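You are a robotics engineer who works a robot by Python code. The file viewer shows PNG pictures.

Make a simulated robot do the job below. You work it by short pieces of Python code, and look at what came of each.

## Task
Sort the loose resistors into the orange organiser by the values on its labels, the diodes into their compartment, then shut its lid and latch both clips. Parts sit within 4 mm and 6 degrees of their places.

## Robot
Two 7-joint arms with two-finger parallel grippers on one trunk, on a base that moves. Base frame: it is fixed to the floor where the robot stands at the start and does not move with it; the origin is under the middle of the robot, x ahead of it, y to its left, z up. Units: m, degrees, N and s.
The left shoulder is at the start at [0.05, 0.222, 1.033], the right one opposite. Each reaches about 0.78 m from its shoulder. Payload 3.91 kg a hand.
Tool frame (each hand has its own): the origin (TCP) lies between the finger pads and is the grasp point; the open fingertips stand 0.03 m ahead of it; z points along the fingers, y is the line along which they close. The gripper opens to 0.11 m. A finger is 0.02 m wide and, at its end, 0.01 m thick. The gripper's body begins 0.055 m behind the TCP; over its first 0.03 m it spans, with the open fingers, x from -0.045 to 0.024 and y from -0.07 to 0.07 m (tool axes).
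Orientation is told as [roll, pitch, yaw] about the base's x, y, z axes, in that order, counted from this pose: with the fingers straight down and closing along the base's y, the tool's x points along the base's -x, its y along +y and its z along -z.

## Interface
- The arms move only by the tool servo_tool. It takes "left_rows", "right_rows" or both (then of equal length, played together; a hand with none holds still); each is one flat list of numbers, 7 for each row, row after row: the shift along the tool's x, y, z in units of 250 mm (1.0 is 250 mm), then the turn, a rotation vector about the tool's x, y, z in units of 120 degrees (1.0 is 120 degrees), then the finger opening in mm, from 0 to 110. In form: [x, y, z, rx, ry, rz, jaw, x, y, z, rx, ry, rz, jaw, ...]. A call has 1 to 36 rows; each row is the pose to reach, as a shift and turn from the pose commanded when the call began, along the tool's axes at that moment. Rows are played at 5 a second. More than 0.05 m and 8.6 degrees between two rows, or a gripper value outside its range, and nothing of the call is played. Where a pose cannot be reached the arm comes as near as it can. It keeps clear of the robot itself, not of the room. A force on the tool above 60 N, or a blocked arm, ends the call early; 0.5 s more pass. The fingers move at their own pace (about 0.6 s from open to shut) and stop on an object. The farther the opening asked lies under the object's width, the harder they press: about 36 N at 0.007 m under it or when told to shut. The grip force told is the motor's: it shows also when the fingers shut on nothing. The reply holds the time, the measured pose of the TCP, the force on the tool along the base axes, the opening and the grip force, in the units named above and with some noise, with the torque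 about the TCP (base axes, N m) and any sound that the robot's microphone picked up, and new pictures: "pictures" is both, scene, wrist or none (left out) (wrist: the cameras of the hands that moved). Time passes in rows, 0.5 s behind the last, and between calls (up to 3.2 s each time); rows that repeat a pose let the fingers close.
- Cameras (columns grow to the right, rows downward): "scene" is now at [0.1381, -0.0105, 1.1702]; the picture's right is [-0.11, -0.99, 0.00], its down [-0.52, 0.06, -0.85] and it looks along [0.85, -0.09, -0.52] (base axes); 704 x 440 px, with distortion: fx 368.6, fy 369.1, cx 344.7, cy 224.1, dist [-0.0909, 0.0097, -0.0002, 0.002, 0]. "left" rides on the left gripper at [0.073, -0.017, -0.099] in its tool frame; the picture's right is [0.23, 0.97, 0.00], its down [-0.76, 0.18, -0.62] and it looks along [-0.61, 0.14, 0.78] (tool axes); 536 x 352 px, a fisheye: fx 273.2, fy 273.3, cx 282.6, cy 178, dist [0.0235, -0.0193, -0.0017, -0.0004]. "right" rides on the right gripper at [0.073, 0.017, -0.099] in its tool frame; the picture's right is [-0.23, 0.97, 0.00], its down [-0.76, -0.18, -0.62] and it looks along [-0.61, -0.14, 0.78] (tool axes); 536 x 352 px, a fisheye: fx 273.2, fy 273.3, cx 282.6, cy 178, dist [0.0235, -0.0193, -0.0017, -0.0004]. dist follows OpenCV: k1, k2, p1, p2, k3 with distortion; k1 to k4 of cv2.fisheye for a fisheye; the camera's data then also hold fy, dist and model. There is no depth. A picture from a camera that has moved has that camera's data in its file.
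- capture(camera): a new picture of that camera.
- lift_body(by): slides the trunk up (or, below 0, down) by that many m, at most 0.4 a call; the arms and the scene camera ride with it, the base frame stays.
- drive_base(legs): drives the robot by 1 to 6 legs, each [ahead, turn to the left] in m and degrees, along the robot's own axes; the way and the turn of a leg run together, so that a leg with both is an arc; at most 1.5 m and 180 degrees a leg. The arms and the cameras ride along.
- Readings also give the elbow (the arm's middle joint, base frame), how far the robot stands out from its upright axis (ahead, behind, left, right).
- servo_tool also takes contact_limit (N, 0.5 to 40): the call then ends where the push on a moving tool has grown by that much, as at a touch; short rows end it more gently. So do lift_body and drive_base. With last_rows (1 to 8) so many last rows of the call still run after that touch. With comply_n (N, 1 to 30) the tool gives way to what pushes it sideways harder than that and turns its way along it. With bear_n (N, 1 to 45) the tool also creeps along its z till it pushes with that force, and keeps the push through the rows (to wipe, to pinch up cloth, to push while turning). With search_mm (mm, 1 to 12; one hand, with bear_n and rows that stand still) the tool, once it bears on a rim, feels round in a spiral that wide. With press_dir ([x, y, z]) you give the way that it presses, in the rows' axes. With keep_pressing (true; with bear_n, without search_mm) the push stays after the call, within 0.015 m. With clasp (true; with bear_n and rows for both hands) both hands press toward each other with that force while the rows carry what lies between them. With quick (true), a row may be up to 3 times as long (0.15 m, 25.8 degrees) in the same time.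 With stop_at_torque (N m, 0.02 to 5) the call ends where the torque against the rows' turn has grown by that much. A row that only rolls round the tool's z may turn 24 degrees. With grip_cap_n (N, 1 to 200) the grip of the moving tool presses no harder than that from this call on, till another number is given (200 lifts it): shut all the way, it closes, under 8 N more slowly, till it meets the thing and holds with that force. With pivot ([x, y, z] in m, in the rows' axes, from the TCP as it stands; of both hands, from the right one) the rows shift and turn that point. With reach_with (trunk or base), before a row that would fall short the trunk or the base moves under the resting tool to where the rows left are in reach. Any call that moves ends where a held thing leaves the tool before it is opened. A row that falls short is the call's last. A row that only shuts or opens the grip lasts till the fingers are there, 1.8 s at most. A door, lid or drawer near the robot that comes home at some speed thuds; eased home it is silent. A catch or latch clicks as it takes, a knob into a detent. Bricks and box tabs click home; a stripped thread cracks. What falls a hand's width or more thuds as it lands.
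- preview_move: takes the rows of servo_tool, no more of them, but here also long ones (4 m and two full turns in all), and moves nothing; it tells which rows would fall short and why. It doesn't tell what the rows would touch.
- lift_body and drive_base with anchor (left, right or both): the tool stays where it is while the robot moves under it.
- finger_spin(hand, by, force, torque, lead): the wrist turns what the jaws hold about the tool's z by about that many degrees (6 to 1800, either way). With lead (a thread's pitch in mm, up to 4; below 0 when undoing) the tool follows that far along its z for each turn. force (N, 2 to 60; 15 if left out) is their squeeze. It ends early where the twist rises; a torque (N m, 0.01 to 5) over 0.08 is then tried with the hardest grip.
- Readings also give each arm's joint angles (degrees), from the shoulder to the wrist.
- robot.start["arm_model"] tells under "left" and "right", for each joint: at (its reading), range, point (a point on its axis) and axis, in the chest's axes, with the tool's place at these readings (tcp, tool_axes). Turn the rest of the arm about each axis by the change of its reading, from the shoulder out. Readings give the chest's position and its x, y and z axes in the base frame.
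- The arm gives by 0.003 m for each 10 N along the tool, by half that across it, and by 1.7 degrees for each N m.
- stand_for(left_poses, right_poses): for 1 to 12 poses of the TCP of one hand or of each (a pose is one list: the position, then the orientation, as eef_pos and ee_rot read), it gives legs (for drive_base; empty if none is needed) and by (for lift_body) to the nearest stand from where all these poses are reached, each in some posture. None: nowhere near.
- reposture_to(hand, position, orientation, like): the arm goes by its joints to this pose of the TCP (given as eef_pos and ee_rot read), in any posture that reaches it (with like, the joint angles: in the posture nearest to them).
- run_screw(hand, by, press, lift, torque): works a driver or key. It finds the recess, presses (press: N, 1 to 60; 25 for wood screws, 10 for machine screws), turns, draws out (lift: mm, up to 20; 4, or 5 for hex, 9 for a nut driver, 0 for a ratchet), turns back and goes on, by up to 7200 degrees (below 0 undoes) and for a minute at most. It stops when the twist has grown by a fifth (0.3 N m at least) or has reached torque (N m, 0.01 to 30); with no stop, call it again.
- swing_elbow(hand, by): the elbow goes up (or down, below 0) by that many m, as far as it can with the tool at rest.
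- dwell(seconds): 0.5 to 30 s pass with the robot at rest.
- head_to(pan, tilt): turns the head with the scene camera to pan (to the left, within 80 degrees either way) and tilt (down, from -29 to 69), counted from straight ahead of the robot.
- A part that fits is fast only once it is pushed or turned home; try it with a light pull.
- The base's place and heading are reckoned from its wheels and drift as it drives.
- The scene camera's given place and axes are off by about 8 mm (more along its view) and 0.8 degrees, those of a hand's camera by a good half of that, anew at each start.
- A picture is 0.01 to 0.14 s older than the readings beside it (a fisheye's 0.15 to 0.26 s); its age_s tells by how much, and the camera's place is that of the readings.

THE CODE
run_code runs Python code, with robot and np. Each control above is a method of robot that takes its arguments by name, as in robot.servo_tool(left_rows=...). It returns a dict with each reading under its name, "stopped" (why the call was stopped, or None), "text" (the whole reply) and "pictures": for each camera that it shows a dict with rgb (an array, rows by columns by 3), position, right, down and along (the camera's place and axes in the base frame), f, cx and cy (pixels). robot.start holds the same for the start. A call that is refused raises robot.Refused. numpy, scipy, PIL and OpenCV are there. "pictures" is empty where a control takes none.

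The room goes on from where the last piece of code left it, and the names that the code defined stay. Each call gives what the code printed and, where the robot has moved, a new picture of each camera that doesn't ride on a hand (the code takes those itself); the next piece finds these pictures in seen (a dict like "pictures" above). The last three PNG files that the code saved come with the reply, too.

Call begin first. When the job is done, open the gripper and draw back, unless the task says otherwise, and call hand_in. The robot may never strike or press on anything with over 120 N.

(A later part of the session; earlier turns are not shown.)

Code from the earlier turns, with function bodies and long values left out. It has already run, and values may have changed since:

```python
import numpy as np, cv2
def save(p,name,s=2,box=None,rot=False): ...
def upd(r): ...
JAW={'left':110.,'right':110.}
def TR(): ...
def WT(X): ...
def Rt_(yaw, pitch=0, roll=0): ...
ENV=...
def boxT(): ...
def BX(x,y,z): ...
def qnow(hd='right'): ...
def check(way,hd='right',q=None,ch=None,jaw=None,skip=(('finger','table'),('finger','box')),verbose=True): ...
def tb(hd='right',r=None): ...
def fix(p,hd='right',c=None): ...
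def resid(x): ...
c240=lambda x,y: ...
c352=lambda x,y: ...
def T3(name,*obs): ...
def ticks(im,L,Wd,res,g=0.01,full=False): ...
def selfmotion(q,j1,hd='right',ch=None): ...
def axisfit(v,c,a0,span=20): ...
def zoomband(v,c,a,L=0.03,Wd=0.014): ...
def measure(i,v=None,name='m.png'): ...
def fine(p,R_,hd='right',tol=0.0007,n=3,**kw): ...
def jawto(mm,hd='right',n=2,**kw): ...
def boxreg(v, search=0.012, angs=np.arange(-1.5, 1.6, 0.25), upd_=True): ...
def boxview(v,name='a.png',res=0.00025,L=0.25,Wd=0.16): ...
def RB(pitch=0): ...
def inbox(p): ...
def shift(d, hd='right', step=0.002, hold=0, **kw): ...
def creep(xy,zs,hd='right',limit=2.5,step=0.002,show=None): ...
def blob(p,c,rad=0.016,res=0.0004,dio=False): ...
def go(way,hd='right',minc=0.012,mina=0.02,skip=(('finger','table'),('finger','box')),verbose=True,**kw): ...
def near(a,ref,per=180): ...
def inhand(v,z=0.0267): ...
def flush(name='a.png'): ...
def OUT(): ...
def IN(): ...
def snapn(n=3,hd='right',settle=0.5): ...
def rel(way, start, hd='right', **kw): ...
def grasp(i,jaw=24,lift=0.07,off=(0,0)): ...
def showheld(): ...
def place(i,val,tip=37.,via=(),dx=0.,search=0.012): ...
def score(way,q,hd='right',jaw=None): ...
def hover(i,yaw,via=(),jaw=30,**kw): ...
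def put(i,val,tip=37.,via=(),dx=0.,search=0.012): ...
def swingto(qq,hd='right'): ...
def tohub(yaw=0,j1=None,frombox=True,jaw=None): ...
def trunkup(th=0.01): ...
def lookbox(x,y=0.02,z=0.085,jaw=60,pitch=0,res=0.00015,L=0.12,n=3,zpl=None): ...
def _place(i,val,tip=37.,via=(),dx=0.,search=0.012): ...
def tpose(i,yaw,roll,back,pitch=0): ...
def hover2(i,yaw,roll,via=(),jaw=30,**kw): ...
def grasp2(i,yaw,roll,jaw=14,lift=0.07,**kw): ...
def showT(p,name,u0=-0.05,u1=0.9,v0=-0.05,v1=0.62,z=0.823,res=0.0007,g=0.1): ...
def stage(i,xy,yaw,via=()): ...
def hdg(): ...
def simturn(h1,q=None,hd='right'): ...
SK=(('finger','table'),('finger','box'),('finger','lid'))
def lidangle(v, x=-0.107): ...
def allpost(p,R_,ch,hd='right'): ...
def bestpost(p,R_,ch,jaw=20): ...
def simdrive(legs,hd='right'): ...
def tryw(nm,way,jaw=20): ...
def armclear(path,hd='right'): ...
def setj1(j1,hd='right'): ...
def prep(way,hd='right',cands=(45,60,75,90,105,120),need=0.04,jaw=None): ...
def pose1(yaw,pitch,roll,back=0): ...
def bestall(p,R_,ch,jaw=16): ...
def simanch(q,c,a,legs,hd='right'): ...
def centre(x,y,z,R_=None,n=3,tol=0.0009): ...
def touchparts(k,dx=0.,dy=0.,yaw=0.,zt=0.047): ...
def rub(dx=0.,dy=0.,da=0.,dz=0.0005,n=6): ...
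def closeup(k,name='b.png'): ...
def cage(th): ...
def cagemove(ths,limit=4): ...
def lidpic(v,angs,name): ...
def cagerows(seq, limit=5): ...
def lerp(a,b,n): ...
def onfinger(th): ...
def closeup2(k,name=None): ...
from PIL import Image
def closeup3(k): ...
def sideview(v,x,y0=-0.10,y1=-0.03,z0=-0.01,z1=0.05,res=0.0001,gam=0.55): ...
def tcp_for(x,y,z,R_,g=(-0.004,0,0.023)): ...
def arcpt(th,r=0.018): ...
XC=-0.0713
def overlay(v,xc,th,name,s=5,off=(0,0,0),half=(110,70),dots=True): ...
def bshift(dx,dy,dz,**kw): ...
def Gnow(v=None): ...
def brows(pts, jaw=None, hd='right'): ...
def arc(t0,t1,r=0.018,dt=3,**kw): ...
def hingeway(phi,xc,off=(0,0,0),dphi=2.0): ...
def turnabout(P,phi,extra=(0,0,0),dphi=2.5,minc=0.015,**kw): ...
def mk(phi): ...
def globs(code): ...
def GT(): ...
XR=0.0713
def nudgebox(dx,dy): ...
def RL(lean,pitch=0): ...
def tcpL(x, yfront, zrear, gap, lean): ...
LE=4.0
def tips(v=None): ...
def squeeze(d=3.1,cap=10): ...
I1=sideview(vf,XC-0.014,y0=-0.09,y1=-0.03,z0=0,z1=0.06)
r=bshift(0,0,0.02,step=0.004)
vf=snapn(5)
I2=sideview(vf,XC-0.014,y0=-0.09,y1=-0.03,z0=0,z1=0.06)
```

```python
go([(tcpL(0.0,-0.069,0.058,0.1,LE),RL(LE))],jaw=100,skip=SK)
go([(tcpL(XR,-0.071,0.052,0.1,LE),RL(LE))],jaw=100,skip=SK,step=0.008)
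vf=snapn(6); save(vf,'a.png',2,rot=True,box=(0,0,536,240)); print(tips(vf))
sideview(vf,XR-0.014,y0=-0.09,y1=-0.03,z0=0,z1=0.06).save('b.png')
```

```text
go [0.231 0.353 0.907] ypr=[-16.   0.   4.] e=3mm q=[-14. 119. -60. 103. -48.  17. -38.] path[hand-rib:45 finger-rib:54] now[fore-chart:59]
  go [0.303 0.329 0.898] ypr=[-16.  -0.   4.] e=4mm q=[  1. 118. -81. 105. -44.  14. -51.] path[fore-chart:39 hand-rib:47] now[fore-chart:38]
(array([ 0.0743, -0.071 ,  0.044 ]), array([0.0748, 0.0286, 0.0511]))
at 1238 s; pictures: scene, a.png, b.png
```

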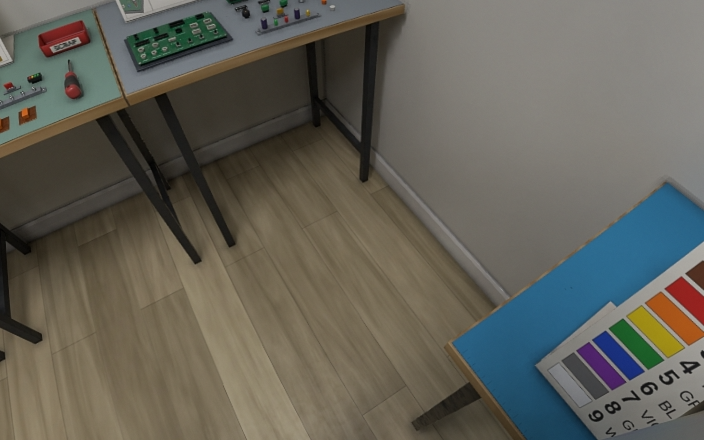

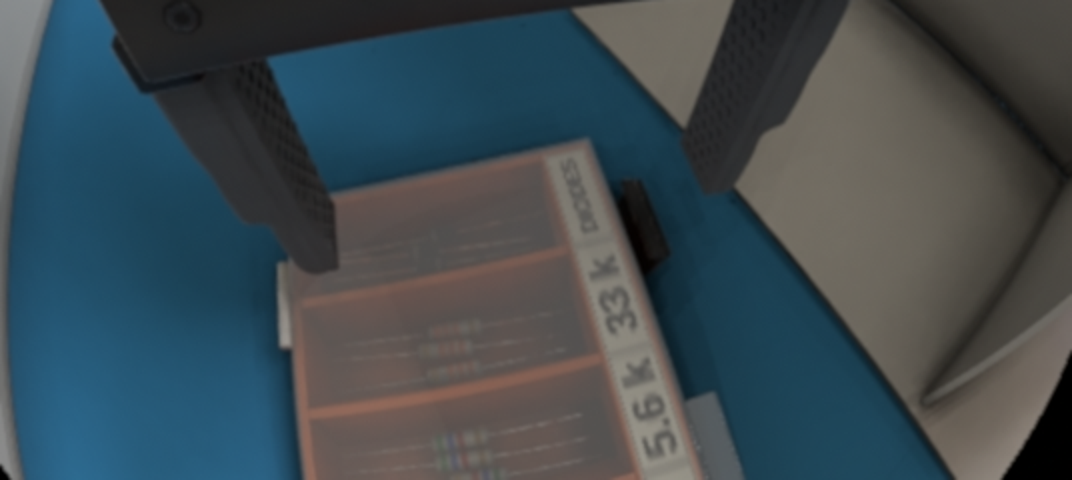

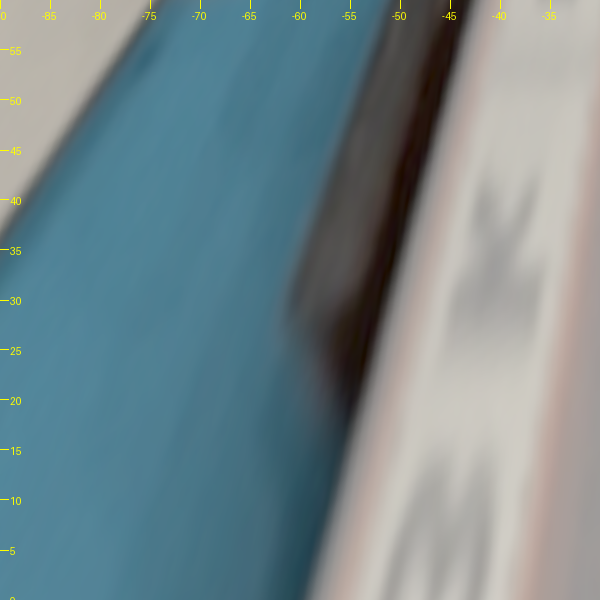

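```python
r=bshift(-0.003,0.003,-0.014,step=0.003,contact_limit=3); tb('right',r)
r=bshift(0,0,-0.012,step=0.0007,contact_limit=3); tb('right',r)
r=upd(robot.dwell(seconds=0.8)); print(r.get('right_mean force'),r['right_torque'])
vf=snapn(4); save(vf,'a.png',2,rot=True,box=(0,0,536,240)); print(tips(vf))
sideview(vf,XR-0.014,y0=-0.09,y1=-0.03,z0=0,z1=0.06).save('b.png')
```

```text
t=1239.0 T=[0.2985 0.3326 0.8847] ypr=[-16.2  -0.3   4.1] F=[-0.5 -0.3  1.2] gap=0.0999 gf=0.0 q=[ -1. 115. -79. 102. -45.  13. -49.] sw=170 chz=1.235 
   > stops so far: 2
  t=1242.8 T=[0.2993 0.3331 0.875 ] ypr=[-16.3  -0.3   4.1] F=[ 0.8 -0.1  0. ] gap=0.0999 gf=0.1 q=[ -2. 114. -78. 101. -45.  12. -49.] sw=170 chz=1.235 STOP stopped in row 17 (right hand): the force on the tool changed by as much as was asked; the commanded pose now lies on the row's line, as far along as the tool got
   > stops so far: 2
   > stopped in row 17 (right hand): the force on the tool changed by as much as was asked; the commanded pose now lies on the row's line, as far along as the tool got
[0.09, -0.07, 0.52] [0.01, -0.01, 0.03]
(array([ 0.0692, -0.0687,  0.0213]), array([0.0699, 0.031 , 0.0283]))
at 1244 s; pictures: scene, a.png, b.png
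```

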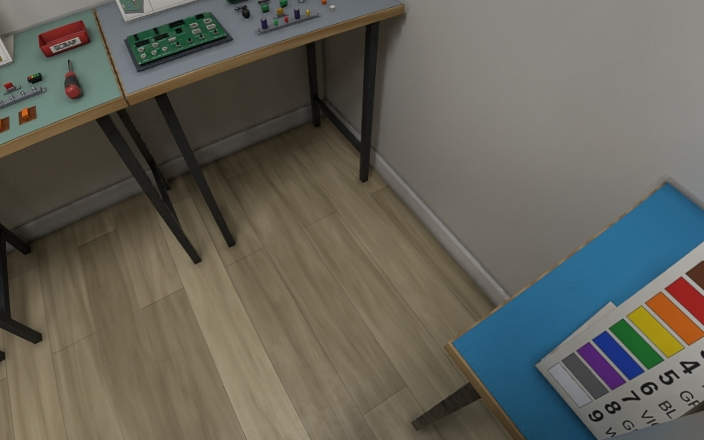

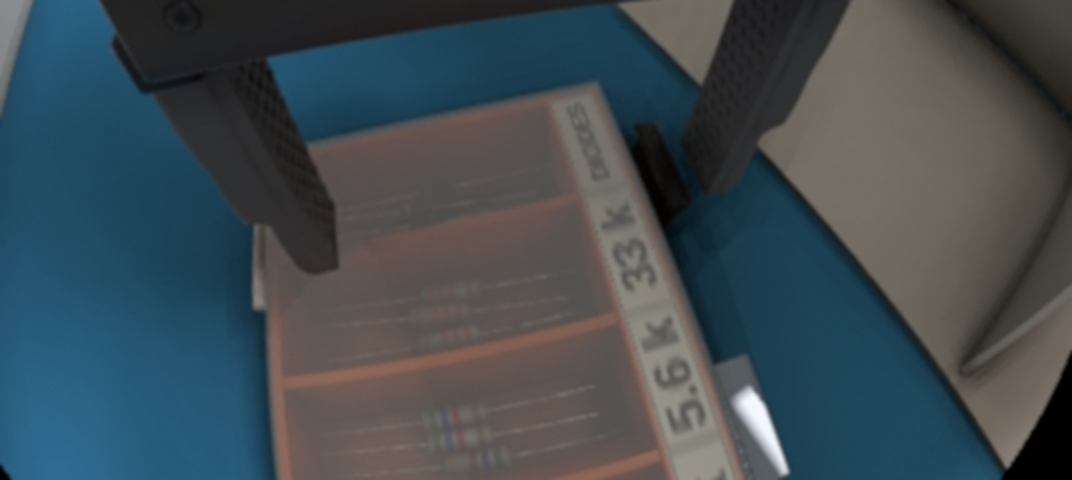

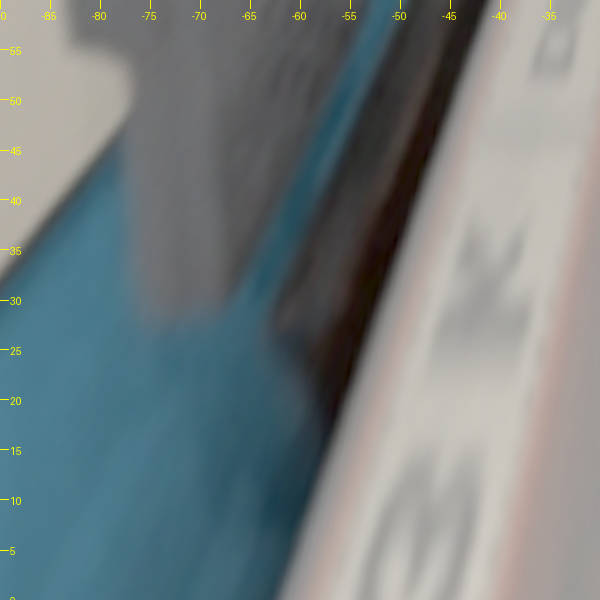

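```python
r=upd(robot.servo_tool(right_rows=brows([(0,0,0.0015),(0,0.0015,0.0015),(0,0.003,0.0015),(0,0.003,0.0005),(0,0.003,-0.001),(0,0.003,-0.002),(0,0.003,-0.003),(0,0.003,-0.0038)]))); tb('right',r)
for i_ in range(6):
    r=squeeze(cap=6)
    if r['right_gripper_force']>3 and i_>=2: break
vf=snapn(3); save(vf,'a.png',2,rot=True,box=(0,0,536,240))
sideview(vf,XR-0.014,y0=-0.09,y1=-0.03,z0=0,z1=0.06).save('b.png')
```

```text
t=1245.8 T=[0.2983 0.3367 0.874 ] ypr=[-16.2   0.    4.5] F=[-0.7 -0.5  5.2] gap=0.0998 gf=0.0 q=[ -2. 114. -78. 101. -46.  12. -49.] sw=170 chz=1.237 
   > stops so far: 2
  t=1246.8 T=[0.3001 0.3363 0.8752] ypr=[-16.1  -0.1   4.4] F=[-2.  -2.4  6.7] gap=0.0964 gf=0.1 q=[ -1. 114. -78. 100. -46.  13. -49.] sw=170 chz=1.237 
   > stops so far: 2
    meanF box [-1.7 -3.   6.3] tips [[0.0696, -0.0632, 0.021], [0.0699, 0.033, 0.0284]]
  t=1247.8 T=[0.3007 0.3392 0.8748] ypr=[-16.   -0.3   4.4] F=[-2.9 -2.   6.4] gap=0.093 gf=0.1 q=[ -1. 113. -79. 100. -45.  13. -50.] sw=170 chz=1.237 
   > heard: click
   > stops so far: 2
    meanF box [-2.  -2.4  6.6] tips [[0.0696, -0.0585, 0.0207], [0.0698, 0.0342, 0.0279]]
  t=1248.8 T=[0.3011 0.3411 0.876 ] ypr=[-15.8  -0.1   4.4] F=[-1.4 -3.2  6.4] gap=0.0895 gf=0.0 q=[  0. 113. -79.  99. -45.  14. -51.] sw=169 chz=1.237 
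   > stops so far: 2
    meanF box [-0.4 -3.2  6.6] tips [[0.0695, -0.0548, 0.0221], [0.0693, 0.0345, 0.0289]]
  t=1249.8 T=[0.3006 0.3409 0.8758] ypr=[-16.   -0.2   4.3] F=[-0.3 -3.5  6.1] gap=0.0877 gf=3.3 q=[ -0. 113. -79.  99. -45.  14. -50.] sw=169 chz=1.237 
   > stops so far: 2
    meanF box [ 0.4 -3.4  7.4] tips [[0.069, -0.0543, 0.022], [0.0691, 0.0332, 0.0286]]
at 1250 s; pictures: scene, a.png, b.png
```

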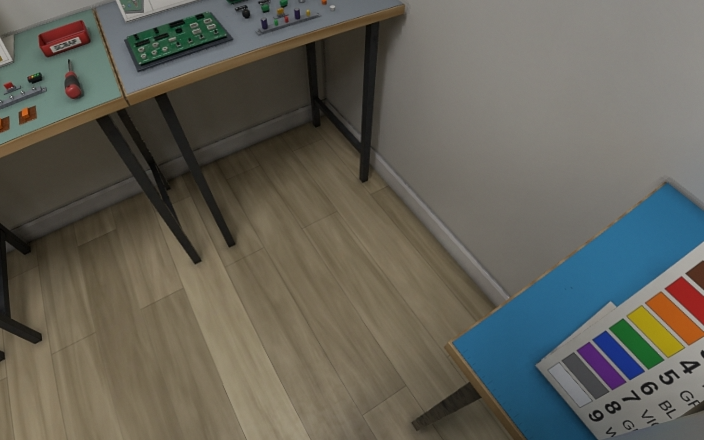

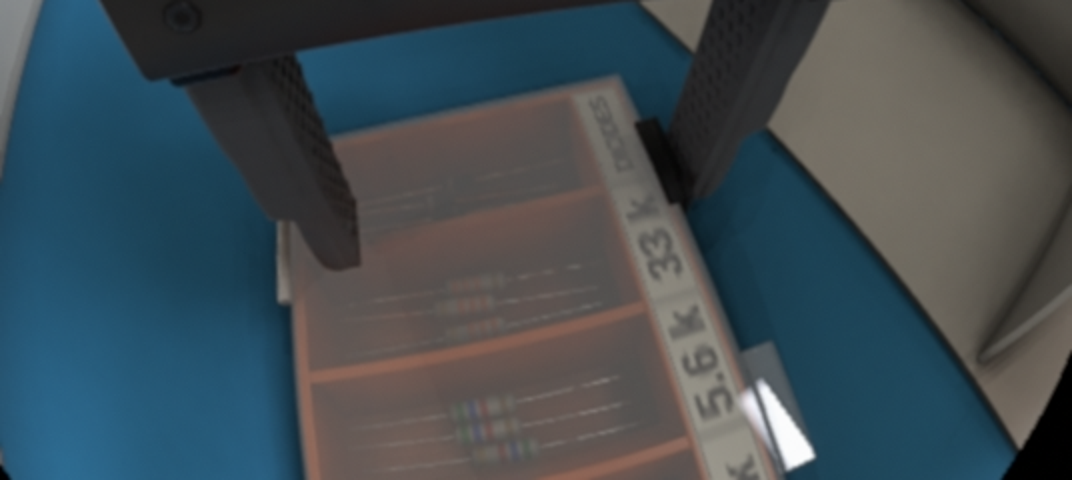

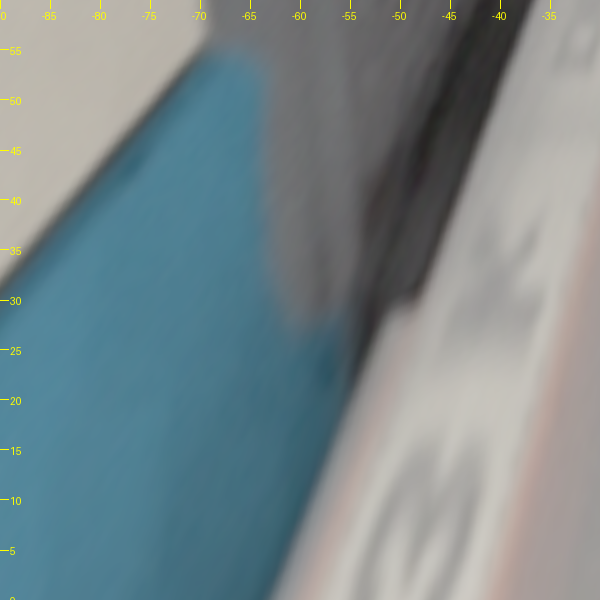

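```python
r=upd(robot.servo_tool(right_rows=brows([(0,-0.001,0.001),(0,-0.002,0.002)],jaw=JAW['right']+3.5)+brows([(0,-0.003,0.0035),(0,-0.004,0.005),(0,-0.004,0.007)],jaw=JAW['right']+7))); JAW['right']+=7; tb('right',r)
r=jawto(100,n=2,grip_cap_n=200)
r=bshift(0,0,0.025,step=0.005); tb('right',r)
go([(BX(0.0,-0.005,0.10),Rt_(ENV['box_a'])),(BX(-0.04,-0.005,0.10),Rt_(ENV['box_a']+45)),(BX(-0.02,-0.005,0.10),RB()),(BX(0.017,-0.02,0.09),RB(3))],jaw=100,skip=SK)
vv=snapn(8); print(boxreg(vv)); boxview(vv,'b.png'); save(vv,'c.png',2,rot=True,box=(0,0,536,240)); print(ENV['box_c'],ENV['box_a'])
ims=[np.array(closeup3(k)) for k in range(6)]
Image.fromarray(np.hstack(ims)).save('a.png')
```

```text
t=1251.7 T=[0.2989 0.3397 0.8794] ypr=[-16.   -0.5   3.6] F=[-0.3 -0.4  0.9] gap=0.0946 gf=0.2 q=[  0. 114. -79. 100. -45.  15. -50.] sw=169 chz=1.235 
   > stops so far: 2
  t=1253.8 T=[0.3003 0.3385 0.9056] ypr=[-16.1  -0.4   3.7] F=[ 0.4 -0.   1. ] gap=0.0997 gf=0.0 q=[  3. 118. -80. 103. -43.  17. -52.] sw=168 chz=1.235 
   > stops so far: 2
  go [0.249 0.347 0.909] ypr=[74.  3.  0.] e=2mm q=[  16.  114.  -77.   98.  -55.   34. -131.] path[cam-rib:27 fore-chart:57] now[fore-chart:68]
  boxreg score 0.78 dx=-2.1 dy=6.6 da=-0.25
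(0.7795178890228271, np.float64(-0.25), -0.0021, 0.006599999999999999)
(np.float64(0.23759815244367039), np.float64(0.37903267393624634)) -16.15
  boxreg score 0.80 dx=3.6 dy=-1.5 da=0.00
  boxreg score 0.80 dx=2.1 dy=-0.3 da=0.00
  boxreg score 0.80 dx=1.8 dy=-0.9 da=0.00
  boxreg score 0.81 dx=0.9 dy=-0.6 da=0.75
  boxreg score 0.76 dx=0.0 dy=-1.2 da=0.75
  boxreg score 0.77 dx=-1.2 dy=0.0 da=1.00
at 1267 s; pictures: scene, b.png, c.png, a.png
```

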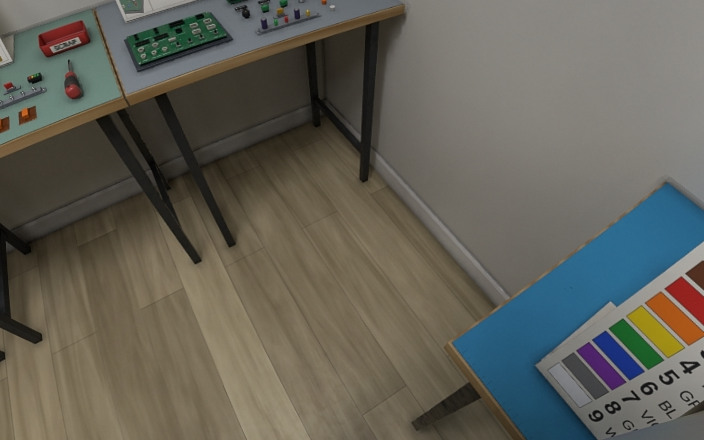

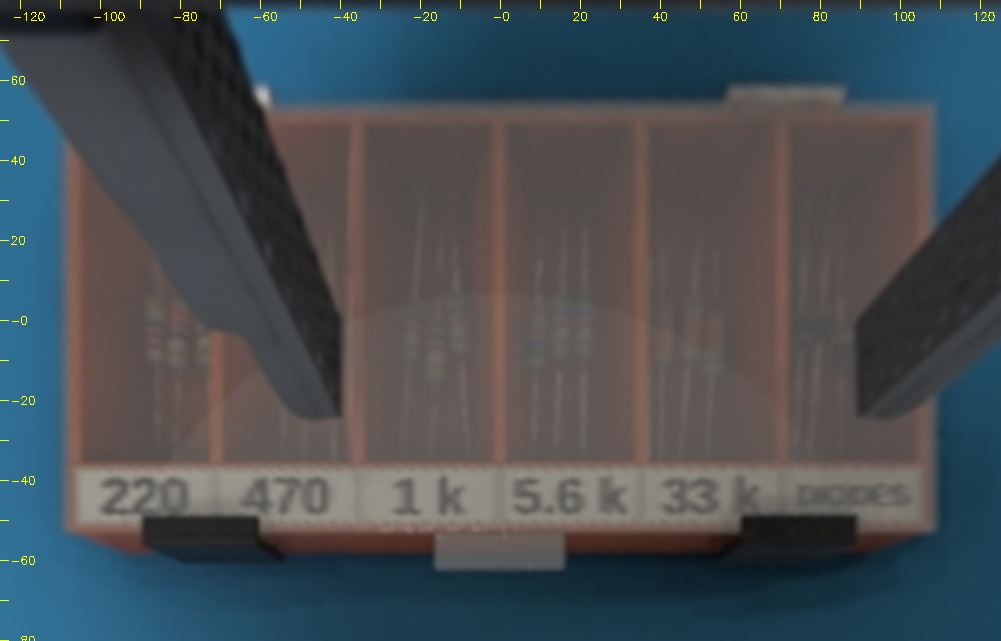

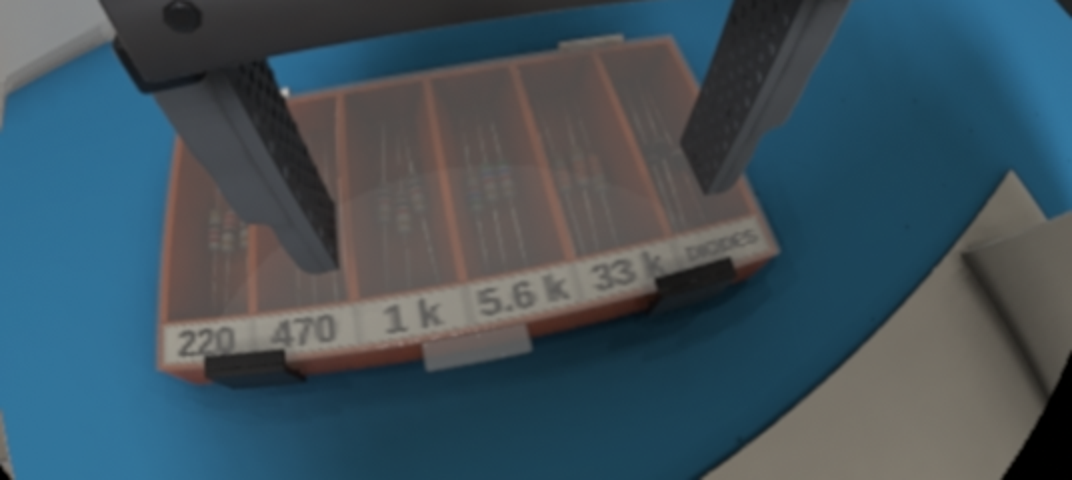

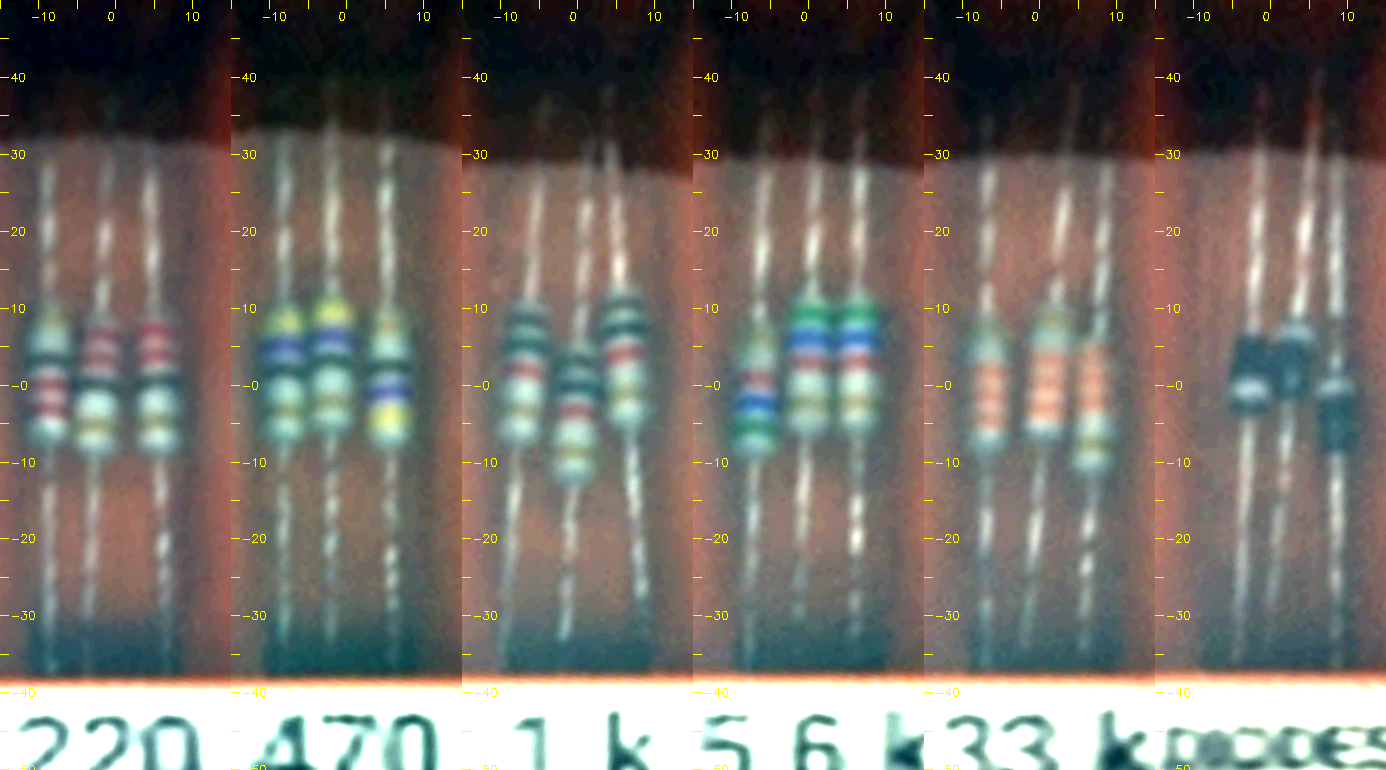

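```python
way=[(BX(0.02,0.01,0.14),RB()),(BX(0.0,0.0,0.22),RB()),(BX(0.0,-0.02,0.30),RB())]
_=check(way,skip=SK)
go(way,jaw=100,skip=SK,minc=0.025)
r=upd(robot.servo_tool(left_rows=[0,0,0,0,0,0,80.]*3)); JAW['left']=80.
r=upd(robot.dwell(seconds=3)); tb('right',r); tb('left',r)
vv=snapn(6); save(vv,'a.png',2,rot=True,box=(0,0,536,240))
```

```text
sim q=[  20.  140.  -61.  102.  -43.   60. -136.] sw=143 err=0.0000 limit J2:7 | cam-rib:56 cam-chart:64 fore-chart:68 hand-chart:99
  go [0.231 0.36  1.123] ypr=[73.  0.  0.] e=3mm q=[  22.  140.  -61.  102.  -45.   62. -134.] path[cam-rib:56 cam-chart:64] now[fore-wall:170]
  t=1272.9 T=[0.2313 0.3608 1.1233] ypr=[73.4  0.3  0. ] F=[0.1 0.5 0.2] gap=0.0999 gf=0.0 q=[  22.  139.  -61.  101.  -45.   62. -134.] sw=141 chz=1.235 
   > stops so far: 2
  t=1272.9 T=[-0.3255 -0.4698  1.1207] ypr=[-175.2  -10.     0.2] F=[ 0.1 -0.2  1.2] gap=0.0804 gf=0.0 q=[ 106.   88.  -92.  122.  -91.   98. -118.] sw=83 chz=1.235 
   > stops so far: 2
at 1273 s; pictures: scene, a.png
```

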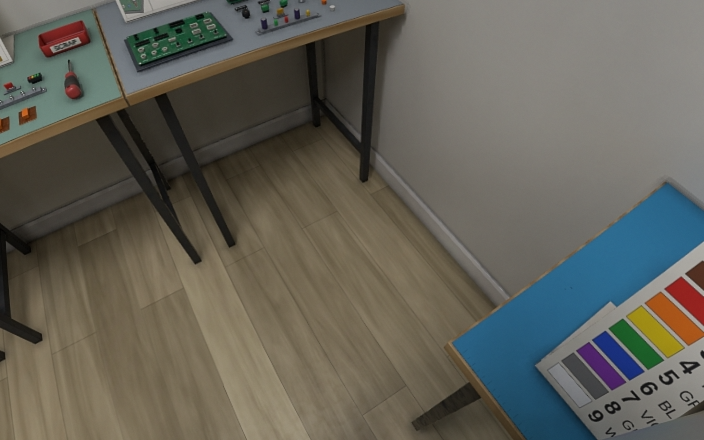

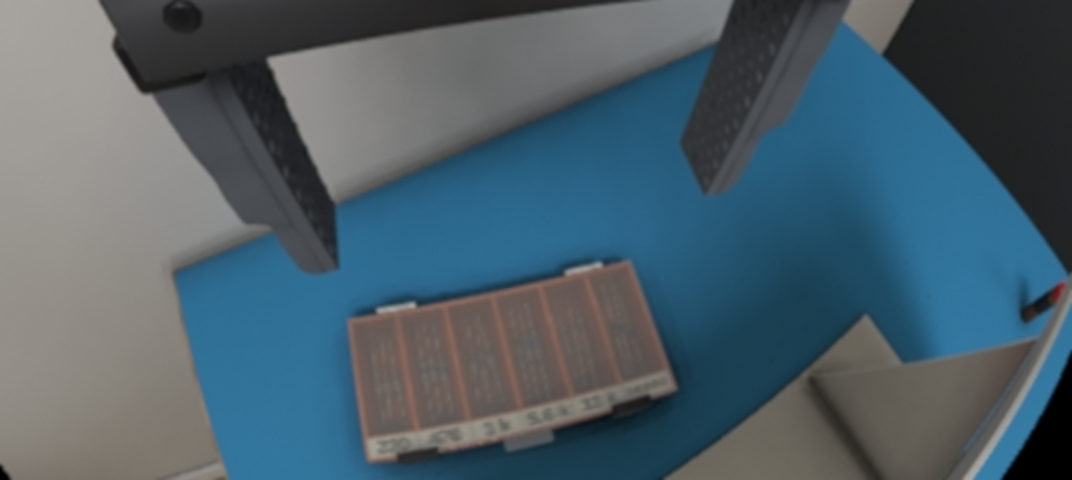

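Request:
hand_in()

```text
Handed in.
```

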